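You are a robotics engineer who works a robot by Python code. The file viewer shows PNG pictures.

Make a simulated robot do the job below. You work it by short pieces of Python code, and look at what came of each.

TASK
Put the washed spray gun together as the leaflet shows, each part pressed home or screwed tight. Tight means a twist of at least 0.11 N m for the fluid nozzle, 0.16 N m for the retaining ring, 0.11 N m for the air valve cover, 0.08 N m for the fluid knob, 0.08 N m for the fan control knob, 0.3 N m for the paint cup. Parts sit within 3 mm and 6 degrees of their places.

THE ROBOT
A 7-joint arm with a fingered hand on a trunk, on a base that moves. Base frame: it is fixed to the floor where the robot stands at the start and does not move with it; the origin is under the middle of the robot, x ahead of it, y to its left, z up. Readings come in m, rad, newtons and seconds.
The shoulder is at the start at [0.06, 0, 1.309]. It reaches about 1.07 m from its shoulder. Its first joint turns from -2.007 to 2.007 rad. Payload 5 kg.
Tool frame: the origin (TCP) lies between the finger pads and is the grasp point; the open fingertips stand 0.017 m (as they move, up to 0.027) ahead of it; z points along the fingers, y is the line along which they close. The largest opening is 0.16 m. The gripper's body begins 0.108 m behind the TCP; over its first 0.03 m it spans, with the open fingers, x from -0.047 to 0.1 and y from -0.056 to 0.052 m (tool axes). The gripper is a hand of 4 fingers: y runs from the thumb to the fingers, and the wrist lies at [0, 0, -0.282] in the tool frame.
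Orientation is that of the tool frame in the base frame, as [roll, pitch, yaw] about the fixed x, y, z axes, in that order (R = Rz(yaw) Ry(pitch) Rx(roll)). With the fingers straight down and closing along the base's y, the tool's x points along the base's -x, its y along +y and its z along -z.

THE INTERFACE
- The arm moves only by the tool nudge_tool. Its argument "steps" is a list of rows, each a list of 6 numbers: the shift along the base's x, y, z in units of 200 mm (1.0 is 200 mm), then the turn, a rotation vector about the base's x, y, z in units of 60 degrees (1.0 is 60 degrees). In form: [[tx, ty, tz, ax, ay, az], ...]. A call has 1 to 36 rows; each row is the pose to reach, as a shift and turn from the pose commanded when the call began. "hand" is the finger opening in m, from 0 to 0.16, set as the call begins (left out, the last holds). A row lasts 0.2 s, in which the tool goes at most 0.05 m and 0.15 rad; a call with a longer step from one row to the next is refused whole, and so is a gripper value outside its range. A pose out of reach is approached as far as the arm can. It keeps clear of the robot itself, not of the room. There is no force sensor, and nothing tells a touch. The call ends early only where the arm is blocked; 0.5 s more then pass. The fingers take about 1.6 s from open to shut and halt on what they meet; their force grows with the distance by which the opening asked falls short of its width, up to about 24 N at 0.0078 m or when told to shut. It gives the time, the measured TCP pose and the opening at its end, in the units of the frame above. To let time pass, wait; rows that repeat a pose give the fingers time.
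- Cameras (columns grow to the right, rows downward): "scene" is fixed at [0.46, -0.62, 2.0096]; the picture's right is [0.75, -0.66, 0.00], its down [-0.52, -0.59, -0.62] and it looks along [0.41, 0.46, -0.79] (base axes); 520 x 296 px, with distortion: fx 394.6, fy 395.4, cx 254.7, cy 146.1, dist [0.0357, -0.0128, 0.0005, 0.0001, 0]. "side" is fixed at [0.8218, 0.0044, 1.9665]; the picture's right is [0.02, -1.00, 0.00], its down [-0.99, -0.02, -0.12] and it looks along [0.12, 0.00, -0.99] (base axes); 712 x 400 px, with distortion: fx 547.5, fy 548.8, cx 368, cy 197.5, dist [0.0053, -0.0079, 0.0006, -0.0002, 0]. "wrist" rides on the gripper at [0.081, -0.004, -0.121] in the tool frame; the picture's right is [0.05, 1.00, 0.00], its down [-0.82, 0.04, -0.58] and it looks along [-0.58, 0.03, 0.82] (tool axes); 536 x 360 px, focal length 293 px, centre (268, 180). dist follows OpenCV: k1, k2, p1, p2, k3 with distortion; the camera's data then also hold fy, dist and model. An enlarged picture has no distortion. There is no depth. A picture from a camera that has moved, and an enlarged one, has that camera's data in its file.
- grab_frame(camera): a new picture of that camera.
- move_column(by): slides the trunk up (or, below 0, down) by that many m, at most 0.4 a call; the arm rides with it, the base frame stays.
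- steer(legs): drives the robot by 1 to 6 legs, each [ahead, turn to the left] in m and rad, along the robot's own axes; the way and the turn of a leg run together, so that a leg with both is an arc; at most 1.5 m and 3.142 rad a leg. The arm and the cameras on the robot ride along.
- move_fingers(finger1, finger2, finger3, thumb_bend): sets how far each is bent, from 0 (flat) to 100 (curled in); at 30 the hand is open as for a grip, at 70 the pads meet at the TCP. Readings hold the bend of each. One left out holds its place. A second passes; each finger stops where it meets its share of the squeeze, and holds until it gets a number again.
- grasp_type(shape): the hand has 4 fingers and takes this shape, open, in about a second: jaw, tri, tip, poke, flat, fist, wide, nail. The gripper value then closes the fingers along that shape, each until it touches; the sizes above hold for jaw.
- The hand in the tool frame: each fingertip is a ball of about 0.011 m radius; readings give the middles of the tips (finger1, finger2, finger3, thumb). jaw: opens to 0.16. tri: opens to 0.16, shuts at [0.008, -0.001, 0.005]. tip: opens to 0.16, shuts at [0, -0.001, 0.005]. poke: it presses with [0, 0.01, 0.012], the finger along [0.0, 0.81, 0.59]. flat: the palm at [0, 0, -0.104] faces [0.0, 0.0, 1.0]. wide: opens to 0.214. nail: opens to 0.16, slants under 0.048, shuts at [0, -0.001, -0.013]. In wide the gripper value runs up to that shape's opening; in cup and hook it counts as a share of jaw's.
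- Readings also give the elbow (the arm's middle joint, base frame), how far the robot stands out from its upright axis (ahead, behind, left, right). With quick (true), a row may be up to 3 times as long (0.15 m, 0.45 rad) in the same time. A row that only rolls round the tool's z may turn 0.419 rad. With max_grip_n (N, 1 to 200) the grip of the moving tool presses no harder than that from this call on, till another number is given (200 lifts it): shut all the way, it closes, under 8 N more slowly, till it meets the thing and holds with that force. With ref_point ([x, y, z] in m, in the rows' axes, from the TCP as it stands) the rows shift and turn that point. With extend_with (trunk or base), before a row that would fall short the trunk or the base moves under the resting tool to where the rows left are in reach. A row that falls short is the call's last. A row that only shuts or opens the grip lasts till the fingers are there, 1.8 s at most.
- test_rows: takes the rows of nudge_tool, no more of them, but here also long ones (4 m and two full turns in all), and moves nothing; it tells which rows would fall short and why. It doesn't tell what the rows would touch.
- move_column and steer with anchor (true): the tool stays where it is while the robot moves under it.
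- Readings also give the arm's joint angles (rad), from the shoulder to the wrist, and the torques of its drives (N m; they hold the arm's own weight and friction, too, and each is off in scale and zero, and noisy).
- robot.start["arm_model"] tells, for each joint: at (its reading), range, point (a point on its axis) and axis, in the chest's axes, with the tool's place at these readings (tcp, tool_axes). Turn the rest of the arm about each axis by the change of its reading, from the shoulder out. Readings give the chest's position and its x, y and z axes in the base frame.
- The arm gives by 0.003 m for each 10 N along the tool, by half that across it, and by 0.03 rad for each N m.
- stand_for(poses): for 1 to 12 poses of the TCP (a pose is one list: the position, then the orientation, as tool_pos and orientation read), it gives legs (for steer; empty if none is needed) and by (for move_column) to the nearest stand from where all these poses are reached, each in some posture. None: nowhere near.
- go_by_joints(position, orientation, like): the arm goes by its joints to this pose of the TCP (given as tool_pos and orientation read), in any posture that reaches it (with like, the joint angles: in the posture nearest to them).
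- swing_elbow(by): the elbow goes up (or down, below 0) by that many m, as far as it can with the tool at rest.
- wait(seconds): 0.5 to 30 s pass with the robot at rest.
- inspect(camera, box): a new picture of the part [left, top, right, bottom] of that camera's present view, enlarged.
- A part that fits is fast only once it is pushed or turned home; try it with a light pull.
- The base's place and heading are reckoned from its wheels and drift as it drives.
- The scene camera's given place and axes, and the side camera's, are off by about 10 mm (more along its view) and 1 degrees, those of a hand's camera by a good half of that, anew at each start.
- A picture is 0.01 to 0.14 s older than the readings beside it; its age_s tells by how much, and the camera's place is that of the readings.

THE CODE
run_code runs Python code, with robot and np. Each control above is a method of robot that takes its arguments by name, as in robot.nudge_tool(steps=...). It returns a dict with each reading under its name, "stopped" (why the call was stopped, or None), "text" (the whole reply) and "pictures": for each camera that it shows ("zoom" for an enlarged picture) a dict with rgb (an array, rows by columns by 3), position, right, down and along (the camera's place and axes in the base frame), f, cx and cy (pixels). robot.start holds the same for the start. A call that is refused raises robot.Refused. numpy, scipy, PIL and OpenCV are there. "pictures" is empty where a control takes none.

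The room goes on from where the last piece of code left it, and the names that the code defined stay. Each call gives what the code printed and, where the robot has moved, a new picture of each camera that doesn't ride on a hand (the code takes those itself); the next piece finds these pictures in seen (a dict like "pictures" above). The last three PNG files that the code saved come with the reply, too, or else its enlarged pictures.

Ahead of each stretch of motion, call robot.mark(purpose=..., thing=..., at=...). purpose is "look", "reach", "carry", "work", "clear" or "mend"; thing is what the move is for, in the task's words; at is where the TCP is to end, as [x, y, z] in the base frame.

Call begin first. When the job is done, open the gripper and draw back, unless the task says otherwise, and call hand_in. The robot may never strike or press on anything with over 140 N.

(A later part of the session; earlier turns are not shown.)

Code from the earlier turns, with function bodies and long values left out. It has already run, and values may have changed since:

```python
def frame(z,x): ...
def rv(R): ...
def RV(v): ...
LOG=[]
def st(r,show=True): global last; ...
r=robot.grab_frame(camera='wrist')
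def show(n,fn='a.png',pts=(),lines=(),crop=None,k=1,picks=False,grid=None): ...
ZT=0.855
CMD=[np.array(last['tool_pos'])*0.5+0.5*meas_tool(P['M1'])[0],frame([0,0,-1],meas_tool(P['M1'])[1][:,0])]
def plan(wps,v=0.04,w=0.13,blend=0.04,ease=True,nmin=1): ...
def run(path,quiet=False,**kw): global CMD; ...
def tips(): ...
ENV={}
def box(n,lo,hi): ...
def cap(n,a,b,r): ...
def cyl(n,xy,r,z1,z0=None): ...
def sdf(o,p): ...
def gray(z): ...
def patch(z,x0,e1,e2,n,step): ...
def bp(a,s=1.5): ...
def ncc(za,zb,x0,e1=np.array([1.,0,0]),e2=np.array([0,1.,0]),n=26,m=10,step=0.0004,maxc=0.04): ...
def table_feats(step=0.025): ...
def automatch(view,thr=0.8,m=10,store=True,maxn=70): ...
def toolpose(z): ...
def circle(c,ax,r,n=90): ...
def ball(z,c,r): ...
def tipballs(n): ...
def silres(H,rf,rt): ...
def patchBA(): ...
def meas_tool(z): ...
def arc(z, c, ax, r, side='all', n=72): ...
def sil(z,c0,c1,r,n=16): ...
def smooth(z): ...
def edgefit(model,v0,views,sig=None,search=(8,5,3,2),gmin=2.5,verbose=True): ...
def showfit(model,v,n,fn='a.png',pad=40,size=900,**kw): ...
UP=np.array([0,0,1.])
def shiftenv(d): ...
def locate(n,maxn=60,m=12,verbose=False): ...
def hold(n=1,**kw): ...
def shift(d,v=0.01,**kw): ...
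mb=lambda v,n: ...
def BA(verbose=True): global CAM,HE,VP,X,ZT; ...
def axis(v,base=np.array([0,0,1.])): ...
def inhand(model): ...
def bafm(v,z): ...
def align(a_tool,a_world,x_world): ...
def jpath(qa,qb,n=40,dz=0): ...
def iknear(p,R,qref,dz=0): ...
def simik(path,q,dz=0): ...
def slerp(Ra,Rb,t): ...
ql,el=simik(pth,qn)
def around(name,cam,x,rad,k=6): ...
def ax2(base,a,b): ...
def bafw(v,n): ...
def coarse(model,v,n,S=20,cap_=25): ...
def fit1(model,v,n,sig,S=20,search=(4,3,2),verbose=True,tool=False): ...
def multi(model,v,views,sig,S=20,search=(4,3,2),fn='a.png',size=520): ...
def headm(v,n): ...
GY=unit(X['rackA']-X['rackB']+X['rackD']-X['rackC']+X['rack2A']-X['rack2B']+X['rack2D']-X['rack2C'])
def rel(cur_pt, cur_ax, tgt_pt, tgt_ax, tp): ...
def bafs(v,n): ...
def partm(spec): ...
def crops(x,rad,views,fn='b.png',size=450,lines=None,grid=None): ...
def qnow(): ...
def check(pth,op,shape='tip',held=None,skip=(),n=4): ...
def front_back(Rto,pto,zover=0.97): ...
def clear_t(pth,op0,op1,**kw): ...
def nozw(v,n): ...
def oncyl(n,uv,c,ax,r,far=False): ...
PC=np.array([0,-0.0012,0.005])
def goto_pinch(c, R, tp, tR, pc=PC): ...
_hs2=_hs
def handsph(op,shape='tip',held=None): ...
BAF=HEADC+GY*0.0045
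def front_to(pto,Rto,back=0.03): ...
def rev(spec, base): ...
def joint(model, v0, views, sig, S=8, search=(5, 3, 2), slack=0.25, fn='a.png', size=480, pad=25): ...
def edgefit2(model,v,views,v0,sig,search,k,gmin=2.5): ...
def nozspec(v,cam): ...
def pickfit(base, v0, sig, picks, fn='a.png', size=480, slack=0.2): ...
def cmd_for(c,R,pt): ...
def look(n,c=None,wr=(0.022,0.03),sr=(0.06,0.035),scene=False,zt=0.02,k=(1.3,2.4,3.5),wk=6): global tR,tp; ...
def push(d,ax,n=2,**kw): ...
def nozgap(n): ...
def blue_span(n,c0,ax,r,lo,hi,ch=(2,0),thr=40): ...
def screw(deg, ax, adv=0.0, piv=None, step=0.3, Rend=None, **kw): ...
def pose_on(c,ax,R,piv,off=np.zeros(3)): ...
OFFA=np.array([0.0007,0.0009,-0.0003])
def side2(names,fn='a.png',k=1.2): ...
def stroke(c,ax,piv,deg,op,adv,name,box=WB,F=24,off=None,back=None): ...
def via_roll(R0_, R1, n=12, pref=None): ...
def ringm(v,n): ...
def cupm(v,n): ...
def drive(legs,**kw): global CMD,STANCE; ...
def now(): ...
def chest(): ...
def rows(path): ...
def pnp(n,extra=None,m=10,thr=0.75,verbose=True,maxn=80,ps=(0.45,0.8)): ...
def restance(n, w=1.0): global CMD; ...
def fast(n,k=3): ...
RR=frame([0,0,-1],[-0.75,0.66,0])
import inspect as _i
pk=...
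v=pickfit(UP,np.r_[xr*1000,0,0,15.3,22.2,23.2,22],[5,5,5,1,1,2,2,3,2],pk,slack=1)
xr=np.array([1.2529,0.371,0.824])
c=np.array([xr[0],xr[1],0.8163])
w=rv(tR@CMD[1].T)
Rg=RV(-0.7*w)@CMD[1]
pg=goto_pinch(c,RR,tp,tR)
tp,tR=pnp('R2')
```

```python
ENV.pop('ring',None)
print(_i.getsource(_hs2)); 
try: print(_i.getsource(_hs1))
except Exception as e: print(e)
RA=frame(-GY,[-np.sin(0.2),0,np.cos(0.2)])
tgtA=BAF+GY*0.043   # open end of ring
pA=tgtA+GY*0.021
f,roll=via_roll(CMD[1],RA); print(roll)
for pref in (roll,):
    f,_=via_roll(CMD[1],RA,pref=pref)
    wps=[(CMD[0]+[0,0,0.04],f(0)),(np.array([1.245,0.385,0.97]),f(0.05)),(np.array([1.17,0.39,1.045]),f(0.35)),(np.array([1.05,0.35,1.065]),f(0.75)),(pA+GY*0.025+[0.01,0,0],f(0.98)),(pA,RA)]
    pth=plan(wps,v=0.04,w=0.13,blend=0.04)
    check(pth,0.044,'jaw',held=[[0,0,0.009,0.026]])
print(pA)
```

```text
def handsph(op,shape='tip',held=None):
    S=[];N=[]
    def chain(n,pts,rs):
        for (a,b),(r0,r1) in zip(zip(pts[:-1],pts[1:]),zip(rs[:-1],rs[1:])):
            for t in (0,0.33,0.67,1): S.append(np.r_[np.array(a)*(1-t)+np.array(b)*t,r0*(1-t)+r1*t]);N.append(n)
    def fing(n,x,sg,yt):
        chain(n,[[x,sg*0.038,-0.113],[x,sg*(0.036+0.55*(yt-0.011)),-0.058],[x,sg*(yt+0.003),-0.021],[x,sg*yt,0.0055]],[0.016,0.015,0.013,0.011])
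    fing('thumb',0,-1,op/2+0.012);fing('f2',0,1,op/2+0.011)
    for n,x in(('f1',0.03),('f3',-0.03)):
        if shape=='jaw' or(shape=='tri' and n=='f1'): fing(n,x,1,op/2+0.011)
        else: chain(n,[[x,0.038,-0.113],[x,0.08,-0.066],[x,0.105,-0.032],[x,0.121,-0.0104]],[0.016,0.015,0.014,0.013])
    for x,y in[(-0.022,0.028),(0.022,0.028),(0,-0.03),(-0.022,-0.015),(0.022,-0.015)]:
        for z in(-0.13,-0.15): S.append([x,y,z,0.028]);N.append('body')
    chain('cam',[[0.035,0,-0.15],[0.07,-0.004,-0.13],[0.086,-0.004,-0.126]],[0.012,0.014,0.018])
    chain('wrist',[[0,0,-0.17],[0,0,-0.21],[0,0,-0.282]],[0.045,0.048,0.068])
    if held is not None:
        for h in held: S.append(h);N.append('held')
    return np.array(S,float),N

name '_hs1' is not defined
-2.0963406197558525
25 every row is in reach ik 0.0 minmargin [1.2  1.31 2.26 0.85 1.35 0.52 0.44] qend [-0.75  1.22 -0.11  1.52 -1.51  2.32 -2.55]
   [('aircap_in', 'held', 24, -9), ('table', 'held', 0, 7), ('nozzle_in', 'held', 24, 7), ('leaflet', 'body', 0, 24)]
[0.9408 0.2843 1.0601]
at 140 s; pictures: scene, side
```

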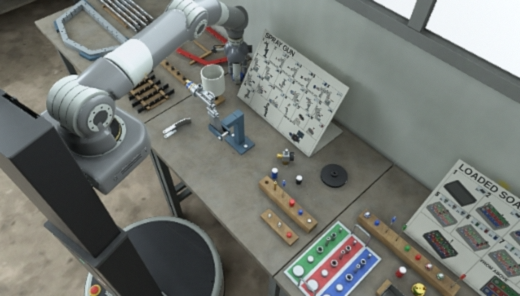

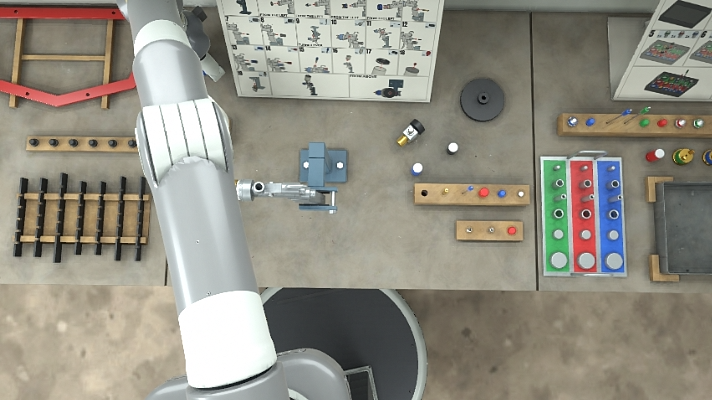

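```python
RA=frame(-GY,[-np.sin(0.1),0,np.cos(0.1)]); f,roll=via_roll(CMD[1],RA)
wps=[(CMD[0]+[0,0,0.04],f(0)),(np.array([1.245,0.385,0.97]),f(0.05)),(np.array([1.17,0.39,1.045]),f(0.35)),(np.array([1.05,0.35,1.065]),f(0.75)),(pA+GY*0.025+[0.01,0,0],f(0.98)),(pA,RA)]
pth=plan(wps,v=0.04,w=0.13,blend=0.04); assert check(pth,0.044,'jaw')
robot.mark(purpose='carry',thing='retaining ring',at=[0.941,0.235,1.06])
run(pth); tips(); hold(1,quiet=True) if False else None
look('R4',c=BAF+GY*0.03,wr=(0.04,0.05),sr=(0.07,0.035),scene=True,k=(0.8,2.4,3))
```

```text
25 every row is in reach ik 0.0 minmargin [1.2  1.31 2.26 0.86 1.34 0.51 0.34] qend [-0.74  1.22 -0.1   1.52 -1.52  2.32 -2.65]
   [('aircap_in', 'f2', 24, 22), ('leaflet', 'body', 0, 25), ('table', 'f3', 0, 26), ('nozzle_in', 'f2', 24, 37)]
t 145.9 stop None pos [0.9402, 0.2843, 1.058] dev mm [-1.   0.2 -2.1] mrad [-2.4  1.2  6.7] open 0.0212 q [-0.738, 1.222, -0.096, 1.522, -1.529, 2.323, -2.648] cz 1.3067
tips [[0.0309, 0.0017, 0.005], [0.0005, 0.0336, 0.0073], [-0.03, 0.0024, 0.0047], [0.0001, -0.0271, 0.0042]] bend [73.0, 58.0, 73.0, 62.0] open 0.0212
R4 matches 26 vis-meas [ 0.86  0.44 -0.34  0.66 -0.67 -0.77] vis-cmd [-0.05  1.11 -2.19] [-2.1  2.   4.6]
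at 146 s; pictures: scene, side, a.png, b.png, c.png
```

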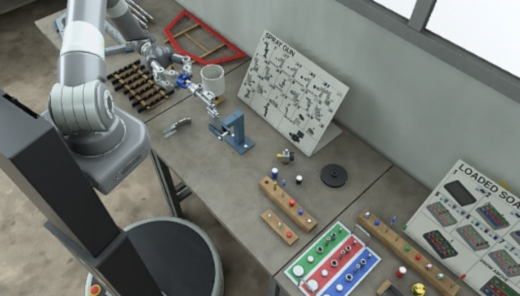

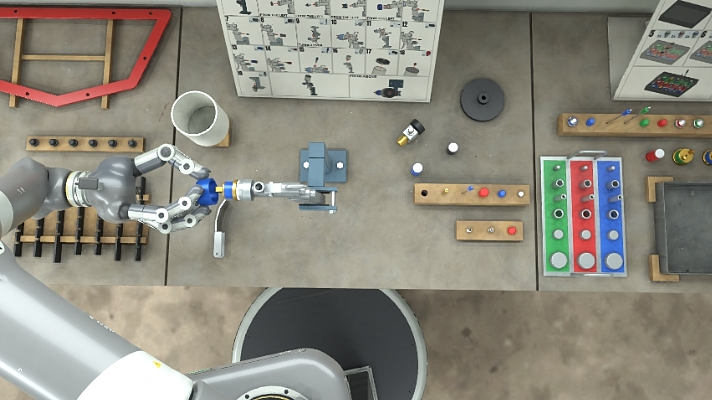

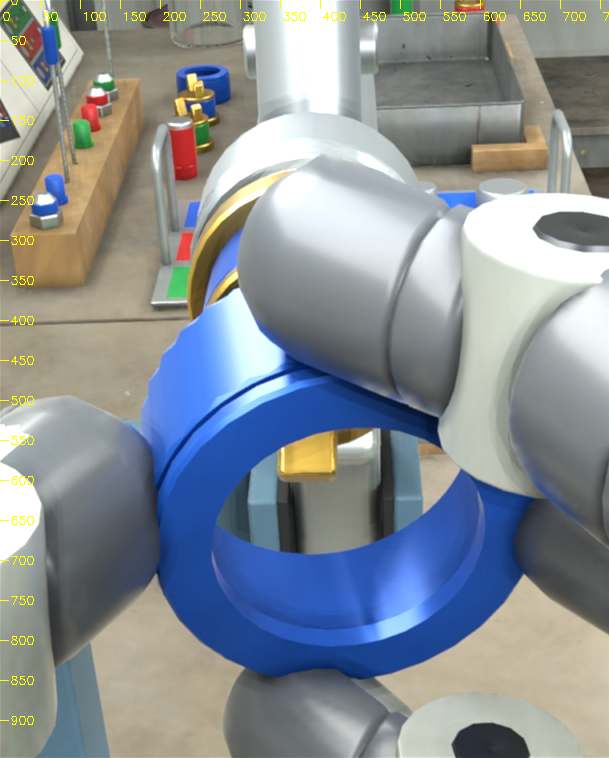

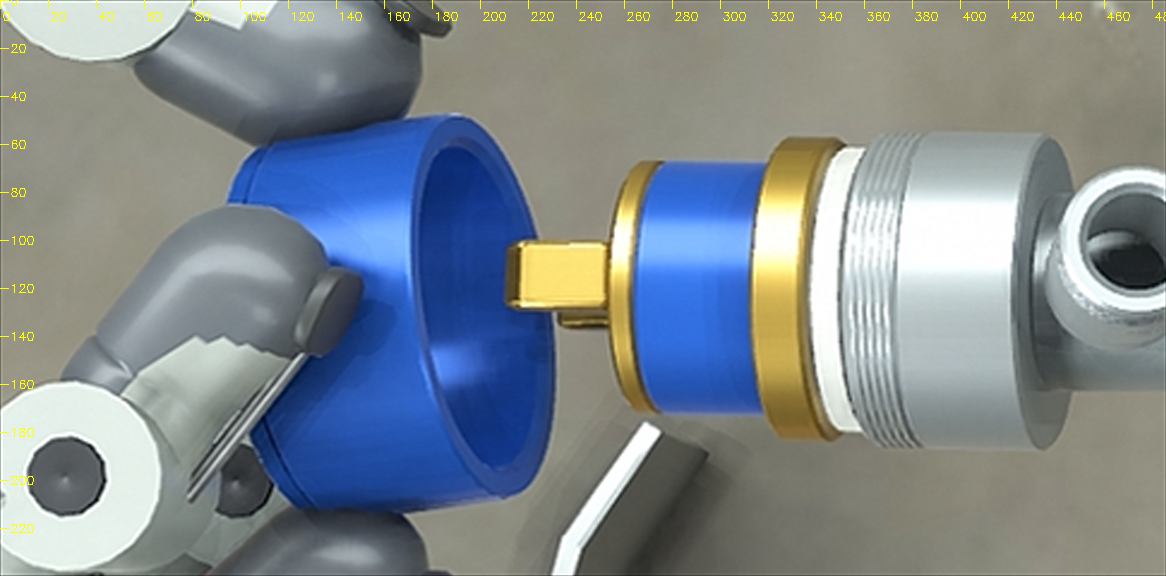

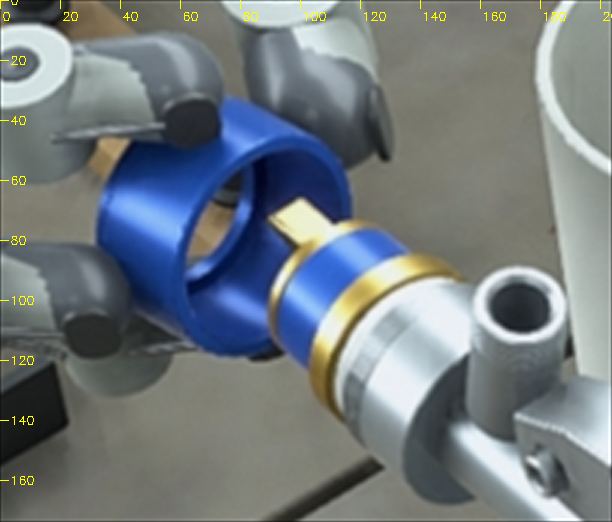

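```python
r=robot.grab_frame(camera='wrist'); print(r['fingertips'],r['bend'],r['opening'],r['clock'])
fast('R5'); tp,tR=pnp('R5')
cc=tp+tR@[0,0,0.008]
around('R5z','wrist',cc,(0.042,0.042)); show('R5z','a.png',k=1,grid=50)
around('R5s','side',cc,(0.045,0.04)); show('R5s','b.png',k=3,grid=20)
around('R5c','scene',cc,(0.05,0.045)); show('R5c','c.png',k=4,grid=20)
for l in LOG[-4:]: print(l['clock'],l['fingertips'])
```

```text
Traceback (most recent call last):
  File "code103", line 1, in <module>
    r=robot.grab_frame(camera='wrist'); print(r['fingertips'],r['bend'],r['opening'],r['clock'])
                                              ~^^^^^^^^^^^^^^
KeyError: 'fingertips'
at 146 s; pictures: none, as the robot has not moved
```

```python
fast('R5'); tp,tR=pnp('R5')
cc=tp+tR@[0,0,0.008]
around('R5z','wrist',cc,(0.042,0.042)); show('R5z','a.png',k=1,grid=50)
around('R5s','side',cc,(0.045,0.04)); show('R5s','b.png',k=3,grid=20)
around('R5c','scene',cc,(0.05,0.045)); show('R5c','c.png',k=4,grid=20)
for l in LOG[-4:]: print(l['clock'],l['fingertips'])
```

```text
R5 matches 27 vis-meas [ 0.89  0.49 -0.33  0.5  -0.53 -0.8 ] vis-cmd [-0.01  1.16 -2.18] [-2.3  2.2  4.6]
137.8 [[0.0296, 0.0415, 0.0051], [0.0002, 0.0409, 0.006], [-0.0298, 0.0411, 0.0062], [-0.0003, -0.0427, 0.0048]]
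138.9 [[0.0296, 0.0415, 0.0051], [0.0002, 0.0409, 0.006], [-0.0298, 0.0411, 0.0062], [-0.0003, -0.0427, 0.0048]]
140.4 [[0.0298, 0.0231, 0.0057], [0.0005, 0.032, 0.0062], [-0.03, 0.0231, 0.0052], [-0.0001, -0.035, 0.0037]]
145.9 [[0.0309, 0.0017, 0.005], [0.0005, 0.0336, 0.0073], [-0.03, 0.0024, 0.0047], [0.0001, -0.0271, 0.0042]]
at 146 s; pictures: a.png, b.png, c.png
```

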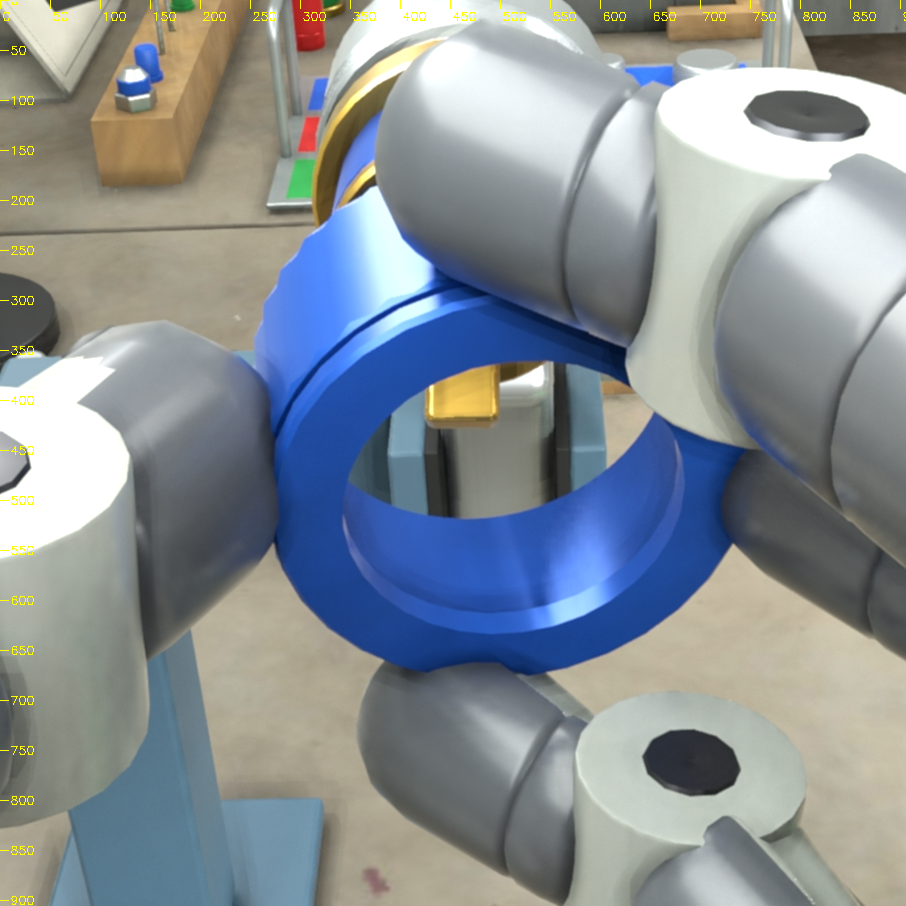

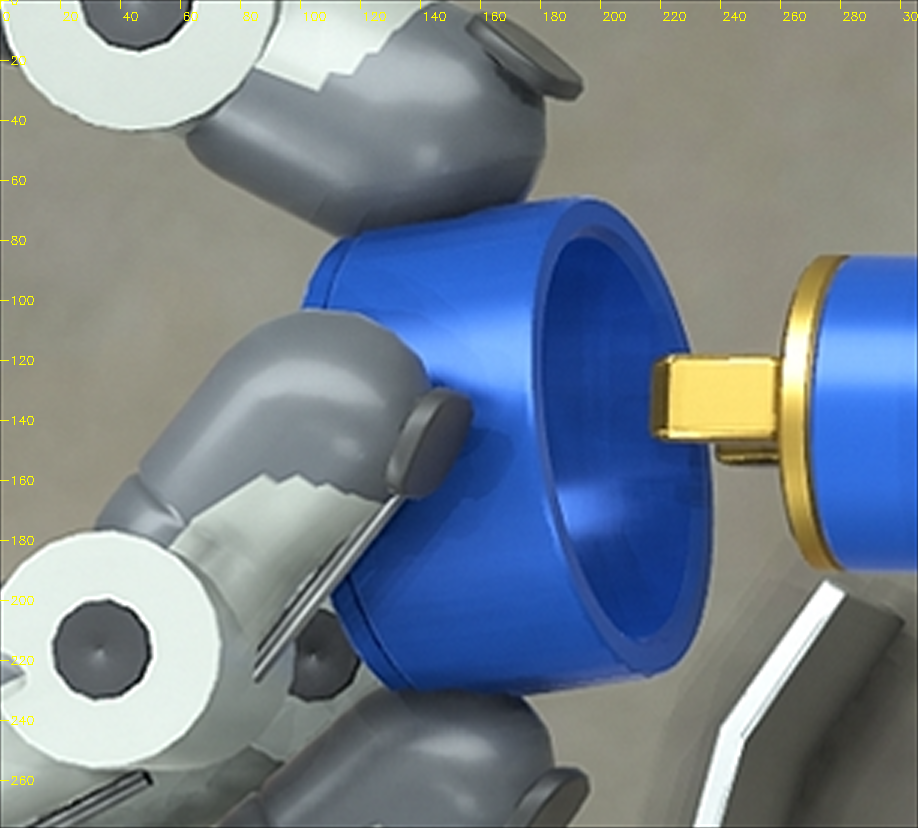

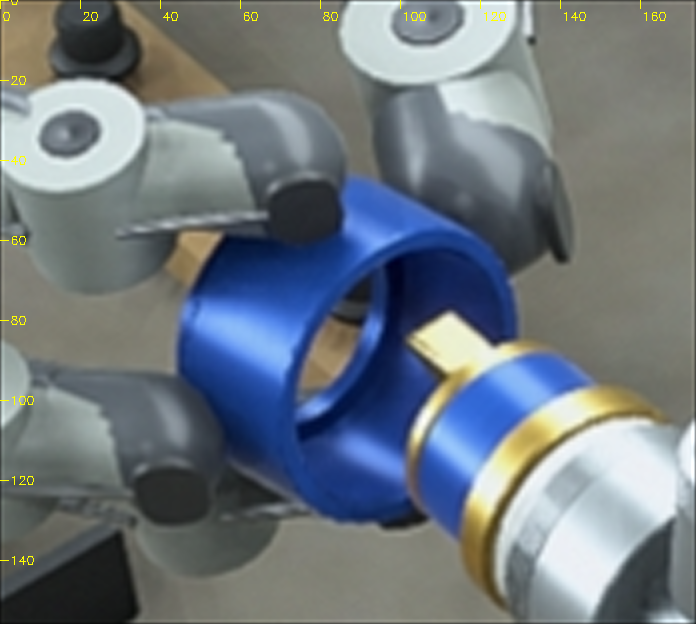

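```python
pk={'R5z':(1,[(('a',0,15.4),[(520,361),(400,405),(343,510),(380,592),(490,633),(620,595),(683,490)]),
 (lambda v:('a',v[6]-v[8],v[5]),[(460,518),(390,505),(580,485),(650,415)]),
 (lambda v:('a',v[6],v[7]),[(257,335),(275,280),(330,215)]),
 (('a',0.7,21.7),[(285,575),(340,640),(640,635),(715,565)])]),
 'R5s':(3,[(lambda v:('a',v[6]-v[8],v[5]),[(585,236),(545,380),(570,550),(635,640),(700,530),(660,300)]),
   (lambda v:('a',v[6],v[7]),[(580,198),(533,380),(712,500),(660,673)]),
   (lambda v:('s',0,24,v[7]),[(360,235),(540,203),(620,682)])]),
 'R5c':(4,[(lambda v:('a',v[6]-v[8],v[5]),[(430,250),(300,400),(350,500),(500,300)]),(lambda v:('a',v[6],v[7]),[(430,228),(285,400),(340,520),(516,310)]),(('a',1.5,22),[(180,340),(210,260)])])}
v=pickfit(GY,np.r_[(tp+tR@[0,0,-0.003])*1000,0,0,18.8,24.5,22,0.7],[8,8,8,300,300,1,1.5,1,0.5],pk)
ra=ax2(GY,v[3],v[4]); rc=v[:3]/1000; print('axis',ra,'tool',tR.T@(rc-tp)*1000,tR.T@ra)
```

```text
fit [ 935.38  284.6  1056.5  -139.    -89.1    19.33   23.31   22.35    0.15] sd [0.09 0.14 0.11 2.41 2.35 0.1  0.16 0.07 0.15] slack [-0.03 -0.    0.    0.33  0.11 -0.01] 
 res [-0.1  0.5 -0.8 -2.3 -1.7  1.  -0.   0.5 -0.1 -0.  -0.2 -0.7  0.5 -0.1  1.4  3.6  0.3 -0.7  1.   0.3 -2.  -0.4 -0.3 -1.  -0.9 -0.1  0.   0.4  1.2 -0.9  0.7
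  0.5  0.2  0.3 -0.5 -0.2  0.1  0.1  0.4 -0.3  0.1]
axis [-0.1438  0.9857 -0.0879] tool [-0.9161  5.5343  0.8304] [-0.0723  0.1404 -0.9875]
at 146 s; pictures: a.png
```

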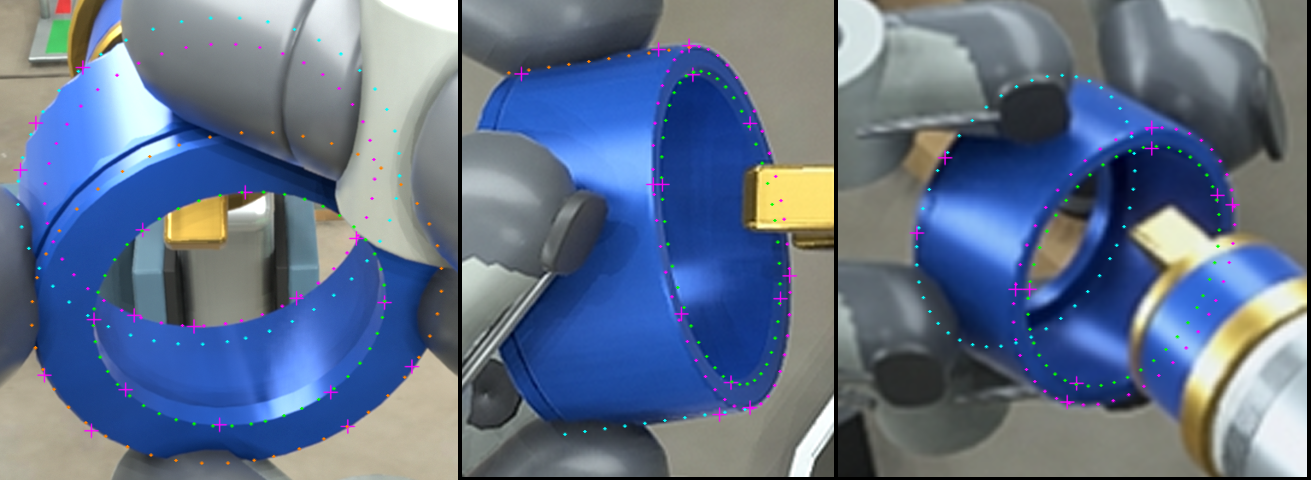

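```python
oe=rc-ra*0.0233
p1,R1=rel(oe,ra,BAF+GY*0.038,GY,tp); p2,R2=rel(oe,ra,BAF+GY*0.019,GY,tp)
pth=plan([(p1,R1),(p2,R2)],v=0.012,w=0.06,blend=0.004); check(pth,0.044,'jaw')
run(pth); tips()
fast('R6'); tp,tR=pnp('R6'); cc=BAF+GY*0.028
around('R6z','wrist',cc,(0.042,0.042)); around('R6s','side',cc,(0.05,0.04)); around('R6c','scene',cc,(0.05,0.045))
def ringl(n,top,a): return [arc(n,top,a,0.0154,'all',n=120),arc(n,top-a*0.0233,a,0.02235,'all',n=120),arc(n,top-a*0.0007,a,0.0217,'all',n=120)]
top=BAF+GY*(0.019+0.0233)
show('R6z','a.png',k=1,grid=50,lines=ringl('R6z',top,GY));show('R6s','b.png',k=3,grid=20,lines=ringl('R6s',top,GY));show('R6c','c.png',k=4,grid=20,lines=ringl('R6c',top,GY))
```

```text
6 every row is in reach ik 0.0 minmargin [1.23 1.47 2.47 1.03 1.35 0.53 0.33] qend [-0.63  1.16 -0.07  1.53 -1.45  2.28 -2.62]
   [('aircap_in', 'f2', 5, 6), ('nozzle_in', 'f2', 5, 19), ('head', 'thumb', 5, 26), ('barrel', 'thumb', 5, 43)]
t 147.4 stop None pos [0.9466, 0.2642, 1.0629] dev mm [-0.2  2.9 -0.9] mrad [-0.5 -1.8  3.1] open 0.0217 q [-0.637, 1.166, -0.08, 1.527, -1.445, 2.283, -2.621] cz 1.3067
tips [[0.0306, 0.003, 0.005], [-0.0004, 0.0358, 0.0069], [-0.0304, 0.0022, 0.0043], [0.0001, -0.0271, 0.0042]] bend [73.0, 58.0, 73.0, 62.0] open 0.0217
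R6 matches 29 vis-meas [ 1.01  0.21 -0.15  0.57 -1.2  -0.26] vis-cmd [ 0.59  2.46 -1.03] [-0.7 -1.6  2.7]
at 147 s; pictures: scene, side, a.png, b.png, c.png
```

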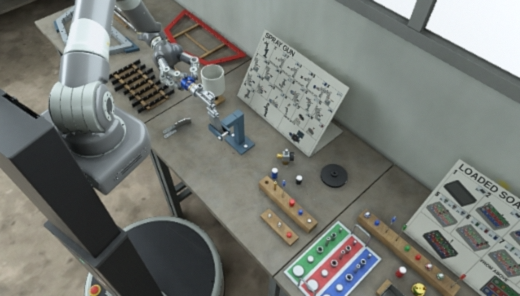

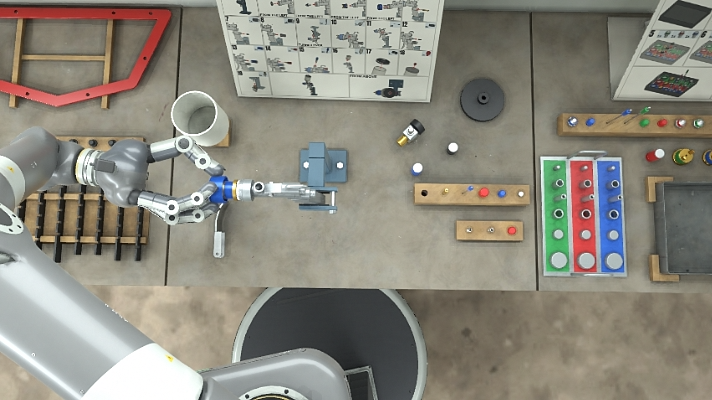

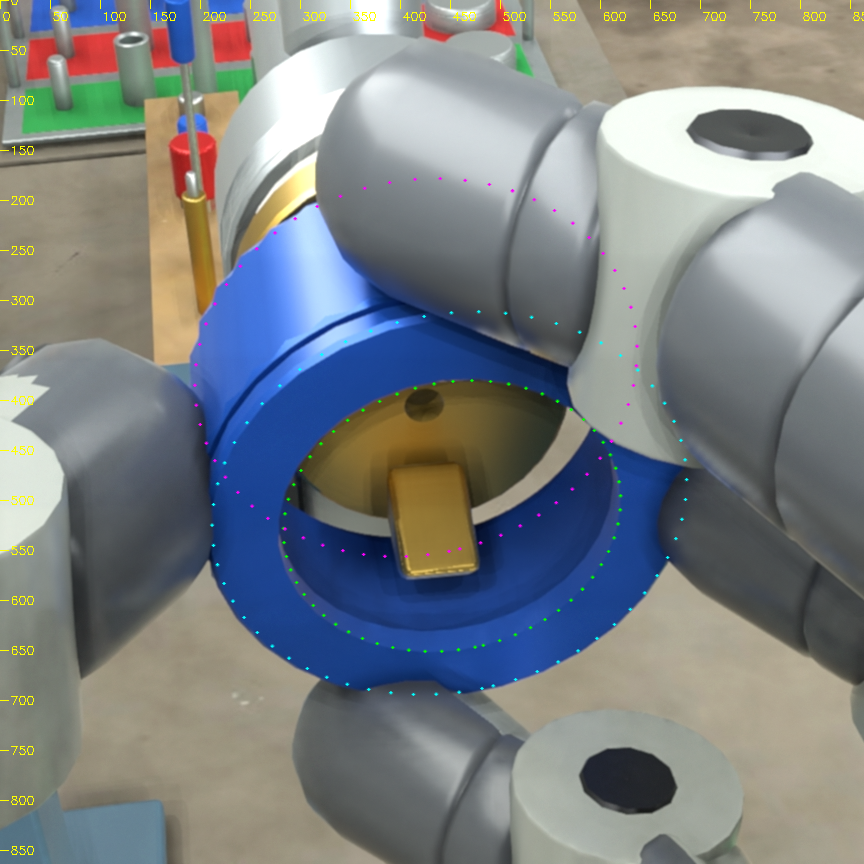

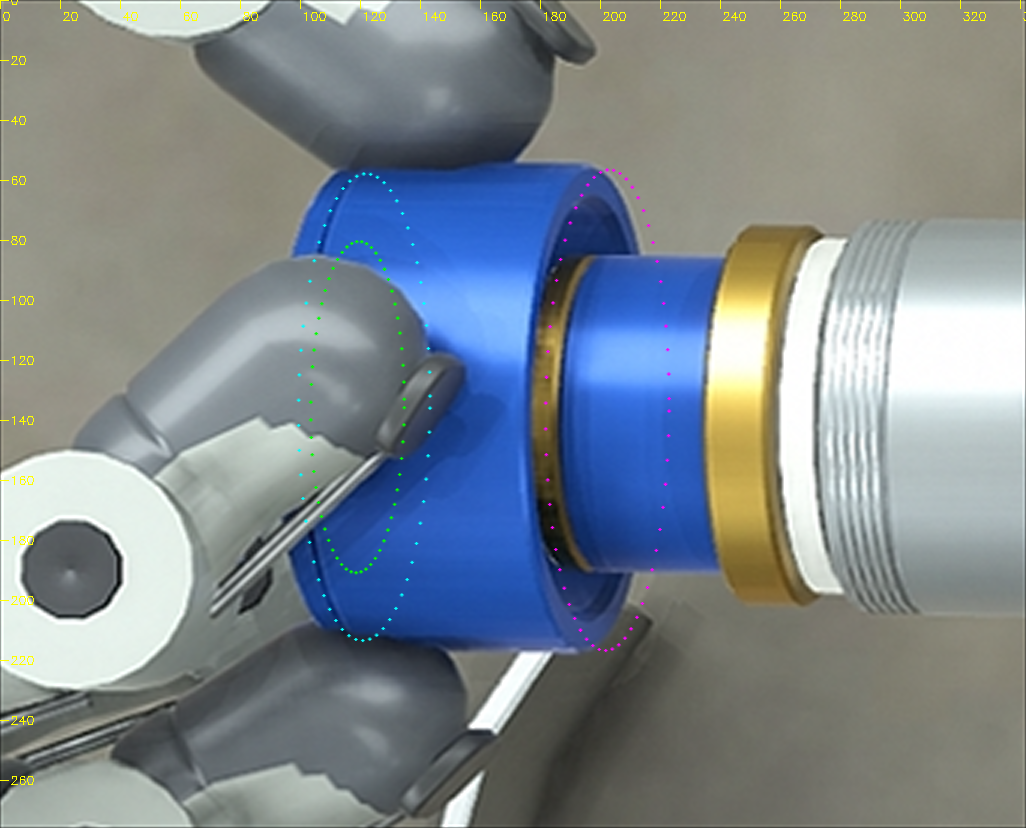

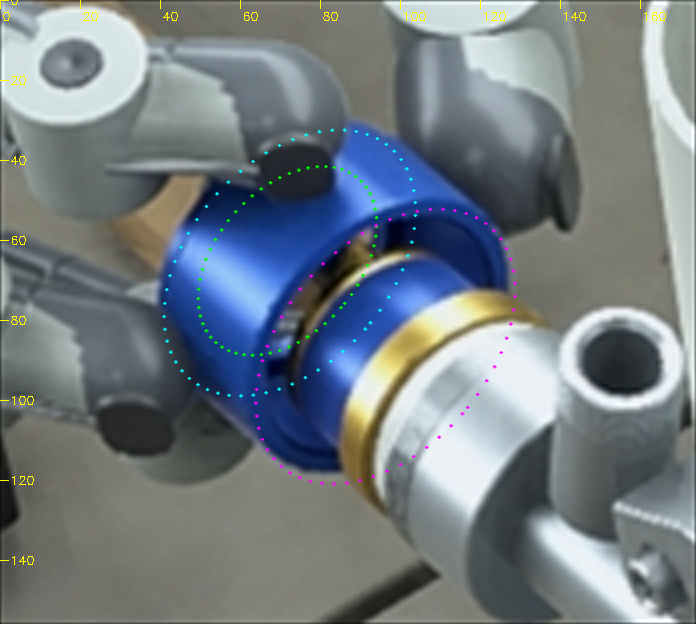

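```python
p0=CMD[0]+[-0.0004,0,-0.0009]
run([(p0-GY*0.002,CMD[1])]+[(p0-GY*d,CMD[1]) for d in (0.007,0.012,0.017,0.022,0.0255,0.0265)]); tips()
def rlook(n,s_open):
    global tp,tR
    fast(n); tp,tR=pnp(n); cc=BAF+GY*(s_open+0.01); top=BAF+GY*(s_open+0.0233)
    around(n+'z','wrist',cc,(0.042,0.042)); around(n+'s','side',cc,(0.05,0.04)); around(n+'c','scene',cc,(0.05,0.045))
    show(n+'z','a.png',k=0.8,lines=ringl(n+'z',top,GY));show(n+'s','b.png',k=2.4,grid=20,lines=ringl(n+'s',top,GY));show(n+'c','c.png',k=3,lines=ringl(n+'c',top,GY))
rlook('R7',-0.0059)
```

```text
t 149.0 stop None pos [0.9467, 0.2376, 1.0596] dev mm [ 0.1  2.8 -3.3] mrad [-0.2 -2.8  3.1] open 0.0222 q [-0.599, 1.143, -0.068, 1.597, -1.429, 2.211, -2.548] cz 1.3067
tips [[0.0306, 0.003, 0.005], [-0.0004, 0.0358, 0.0069], [-0.0304, 0.0022, 0.0043], [0.0001, -0.0271, 0.0042]] bend [73.0, 58.0, 73.0, 62.0] open 0.0222
R7 matches 27 vis-meas [ 0.47 -0.01  0.71 -0.39 -0.69 -0.85] vis-cmd [ 0.04  2.81 -1.71] [-0.8 -2.5  1.7]
at 149 s; pictures: scene, side, a.png, b.png, c.png
```

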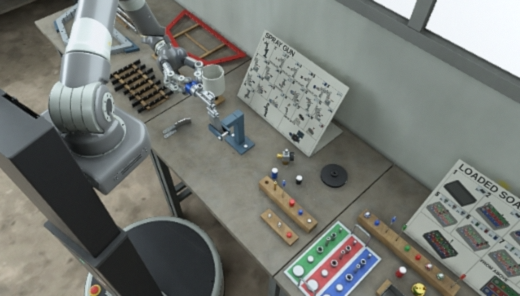

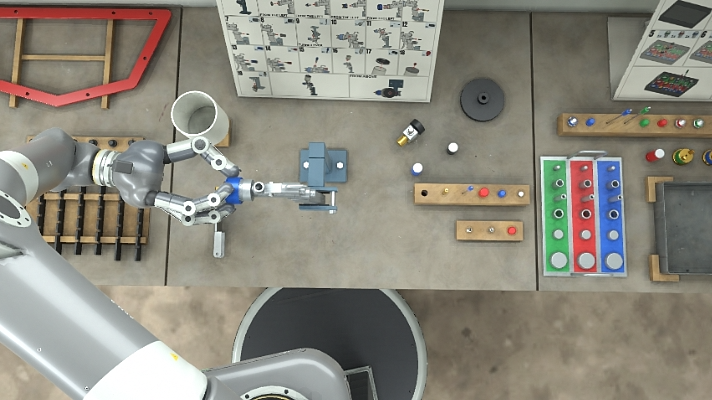

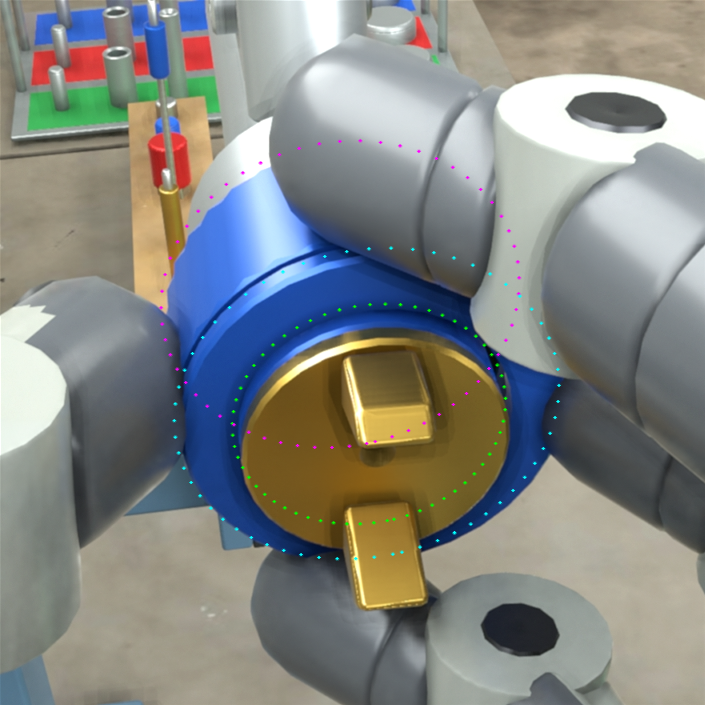

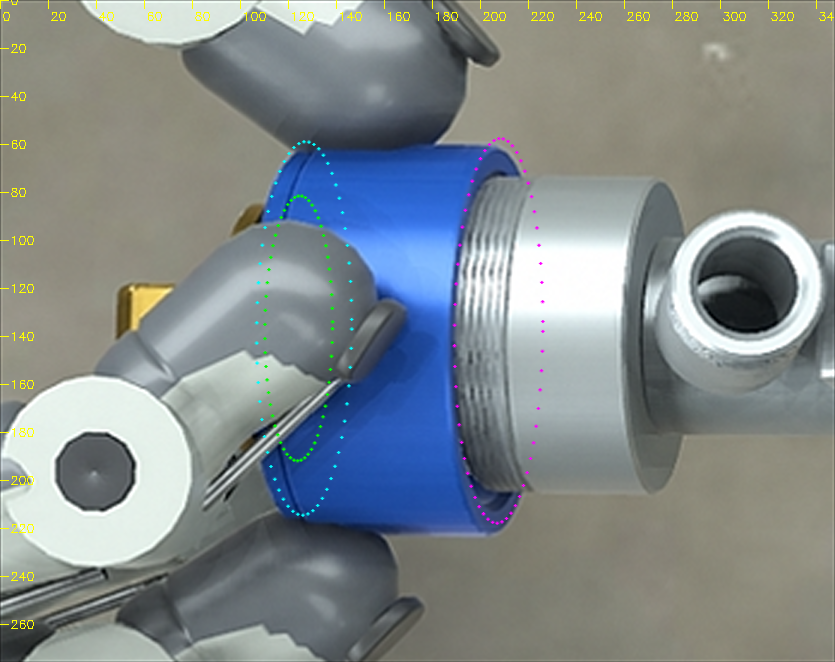

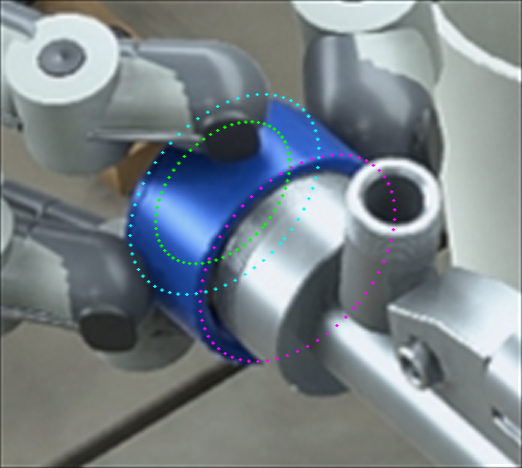

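```python
p0=CMD[0]+[0.0009,0,0.0008]
run([(p0-GY*0.001,CMD[1]),(p0-GY*0.0025,CMD[1]),(p0-GY*0.004,CMD[1])]); tips()
rlook('R8',-0.0099)
```

```text
t 150.0 stop None pos [0.9481, 0.2326, 1.0612] dev mm [ 0.6  1.8 -2.5] mrad [ 0.5 -2.3  2.2] open 0.0221 q [-0.592, 1.14, -0.068, 1.607, -1.428, 2.199, -2.539] cz 1.3067
tips [[0.0306, 0.003, 0.005], [-0.0004, 0.0358, 0.0069], [-0.0293, 0.0033, 0.0036], [0.0001, -0.0271, 0.0042]] bend [72.0, 58.0, 73.0, 62.0] open 0.0221
R8 matches 27 vis-meas [-0.07  0.47  0.41 -0.6  -0.52 -0.45] vis-cmd [ 0.12  1.92 -1.94] [-0.3 -2.   1.6]
at 150 s; pictures: scene, side, a.png, b.png, c.png
```

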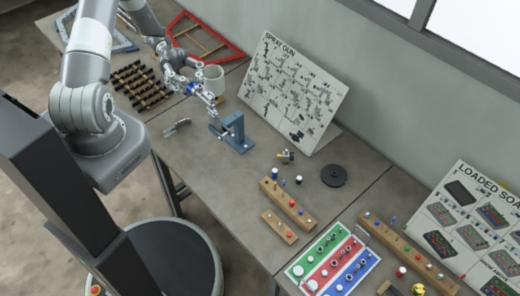

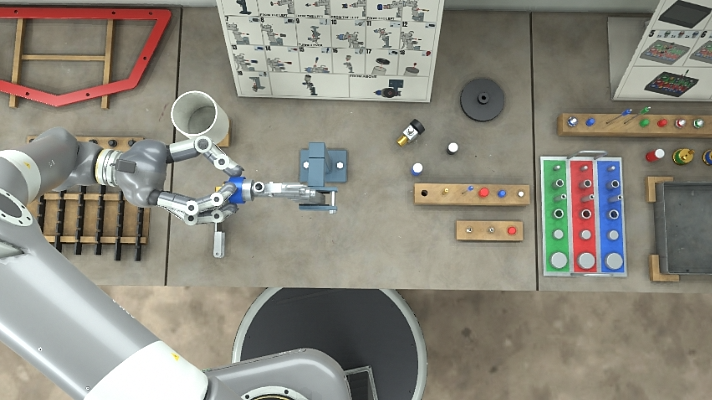

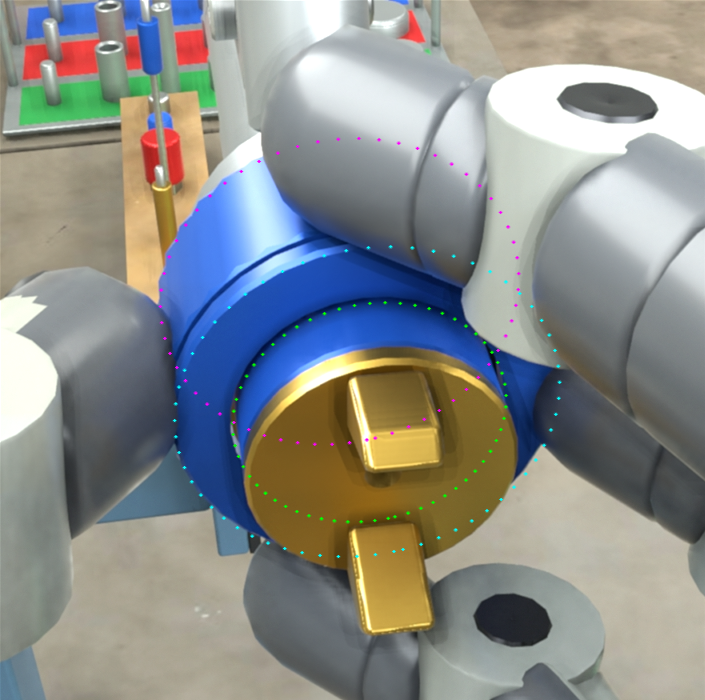

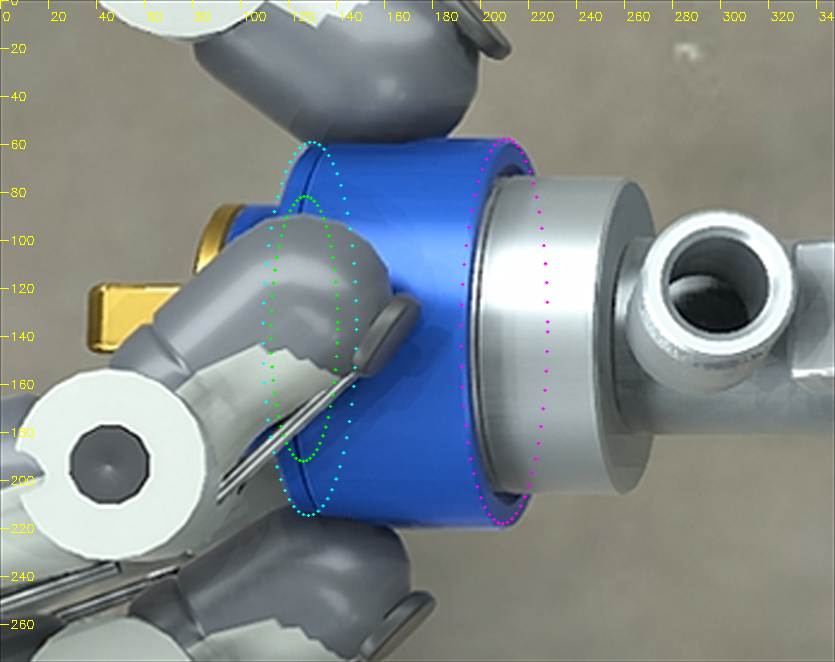

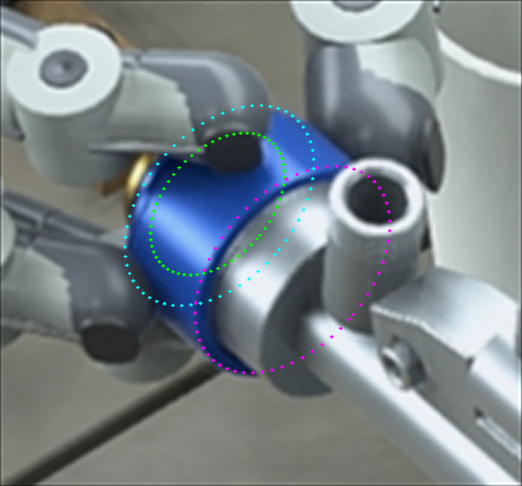

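```python
push(3,-GY,2); tips()
rlook('R9',-0.0138)
```

```text
t 150.4 stop None pos [0.9481, 0.2323, 1.0611] dev mm [ 0.6  4.5 -2.6] mrad [ 2.8 -1.9 -0.7] open 0.0222 q [-0.588, 1.136, -0.066, 1.611, -1.428, 2.194, -2.536] cz 1.3067
tips [[0.0306, 0.003, 0.005], [-0.0004, 0.0358, 0.0069], [-0.0293, 0.0033, 0.0036], [0.0001, -0.0271, 0.0042]] bend [72.0, 58.0, 73.0, 62.0] open 0.0222
R9 matches 27 vis-meas [-0.09  0.56  0.36 -0.27 -0.58  1.49] vis-cmd [ 0.11  4.71 -2.06] [ 2.2 -1.8  2.4]
at 150 s; pictures: scene, side, a.png, b.png, c.png
```

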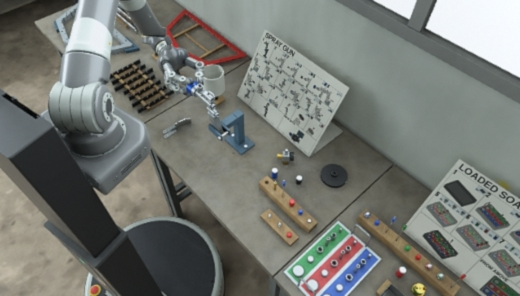

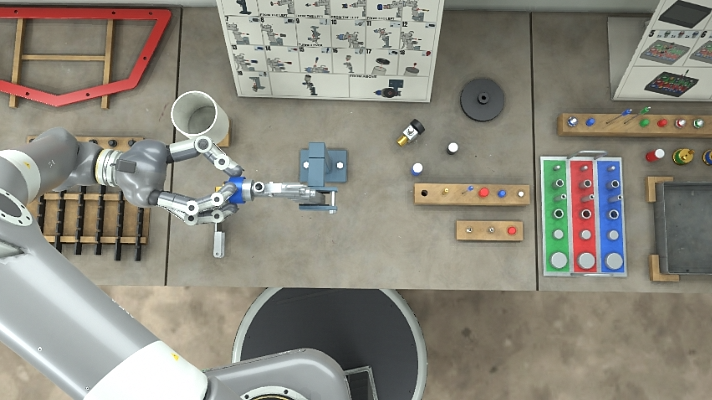

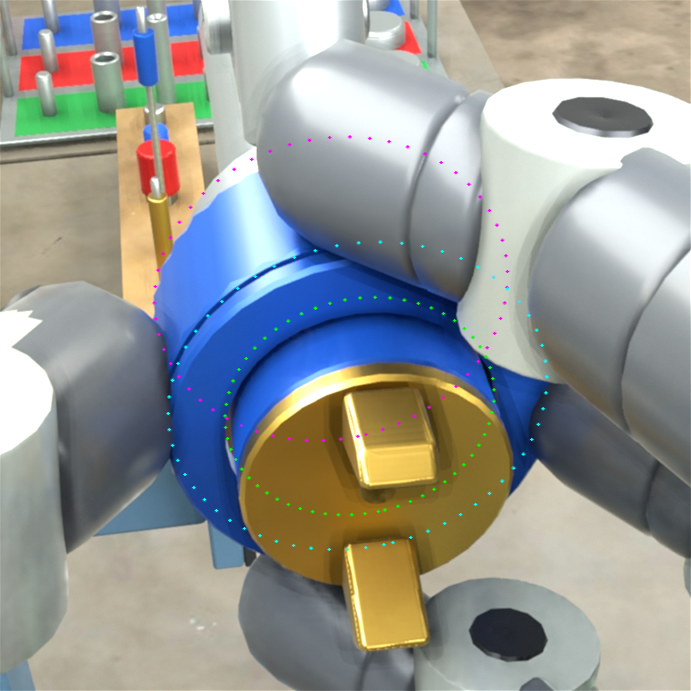

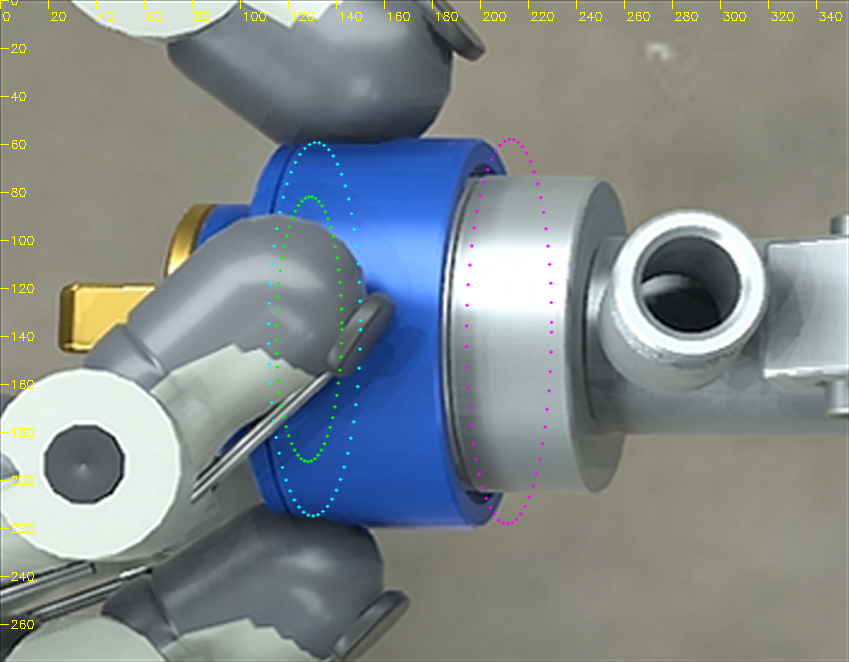

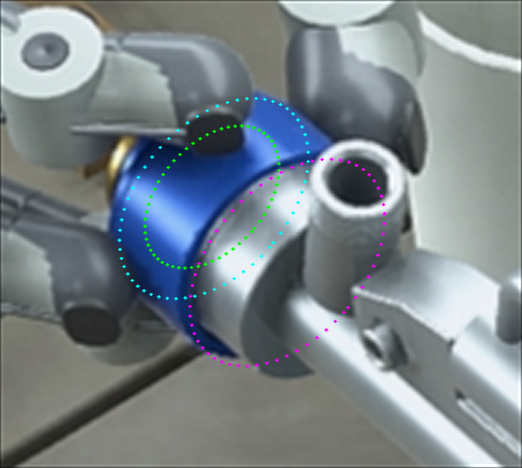

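```python
robot.mark(purpose='work',thing='retaining ring',at=[0.9413,0.229,1.06])
st(robot.grasp_type(shape='tip'),False)
ENV['ring_in']=cap(BAF-GY*0.000,BAF+GY*0.002,0.0224)
cR=BAF+GY*0.003; OFFA=np.array([0.1,1.6,-1.9])*1e-3
RA=frame(-GY,[np.sin(0.33),0,np.cos(0.33)]); pA=pose_on(cR,-GY,RA,PC,OFFA)
pth=plan([(pA,RA)],v=0.01,w=0.11); check(pth,0.058,'tip')
ql,_=simik(pth,qnow()); assert ql[-1][6]>-2.96
run(pth,hand=0.056); tips()
rlook('R10',-0.011); print('pinch-c',(tp+tR@PC-cR)*1000,'axis',(tR[:,2]+GY)*1000)
```

```text
Traceback (most recent call last):
  File "code110", line 3, in <module>
    ENV['ring_in']=cap(BAF-GY*0.000,BAF+GY*0.002,0.0224)
                   ~~~^^^^^^^^^^^^^^^^^^^^^^^^^^^^^^^^^^
TypeError: cap() missing 1 required positional argument: 'r'
at 151 s; pictures: scene, side
```

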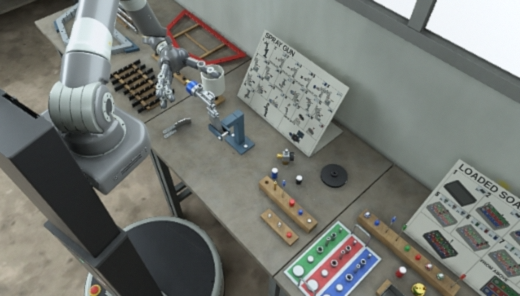

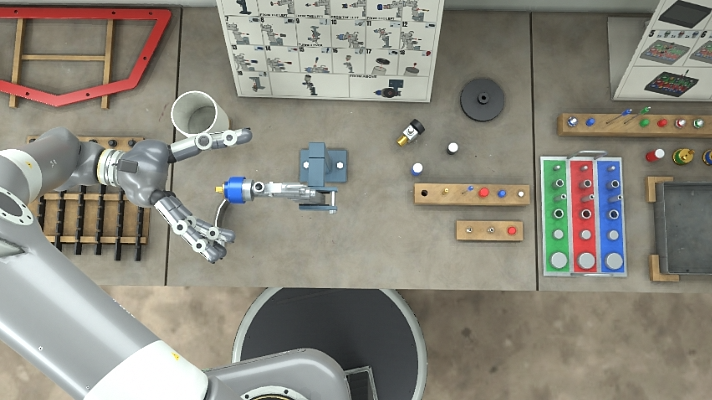

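```python
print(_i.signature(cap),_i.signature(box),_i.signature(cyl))
cap('ring_in',BAF-GY*0.000,BAF+GY*0.002,0.0224)
cR=BAF+GY*0.003; OFFA=np.array([0.1,1.6,-1.9])*1e-3
RA=frame(-GY,[np.sin(0.25),0,np.cos(0.25)]); pA=pose_on(cR,-GY,RA,PC,OFFA)
pth=plan([(pA,RA)],v=0.01,w=0.11); check(pth,0.058,'tip')
ql,_=simik(pth,qnow()); assert ql[-1][6]>-2.96
run(pth,hand=0.056); tips()
rlook('R10',-0.011); print('pinch-c',(tp+tR@PC-cR)*1000,'axis',(tR[:,2]+GY)*1000)
```

```text
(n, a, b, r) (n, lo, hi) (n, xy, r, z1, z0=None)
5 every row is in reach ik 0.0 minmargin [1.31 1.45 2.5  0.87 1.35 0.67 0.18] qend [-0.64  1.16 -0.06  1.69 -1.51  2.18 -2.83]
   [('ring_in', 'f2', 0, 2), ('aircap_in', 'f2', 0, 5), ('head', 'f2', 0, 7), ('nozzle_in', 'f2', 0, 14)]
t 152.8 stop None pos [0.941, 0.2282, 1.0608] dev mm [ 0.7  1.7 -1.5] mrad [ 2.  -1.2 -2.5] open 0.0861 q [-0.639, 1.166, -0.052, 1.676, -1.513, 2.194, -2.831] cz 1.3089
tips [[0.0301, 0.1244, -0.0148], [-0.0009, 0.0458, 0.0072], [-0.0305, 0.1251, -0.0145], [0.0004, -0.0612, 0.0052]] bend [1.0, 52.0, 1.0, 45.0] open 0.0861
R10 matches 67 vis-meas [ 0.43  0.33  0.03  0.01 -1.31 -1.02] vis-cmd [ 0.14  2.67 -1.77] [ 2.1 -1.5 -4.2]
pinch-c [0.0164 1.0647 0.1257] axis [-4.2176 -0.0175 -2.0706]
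at 153 s; pictures: scene, side, a.png, b.png, c.png
```

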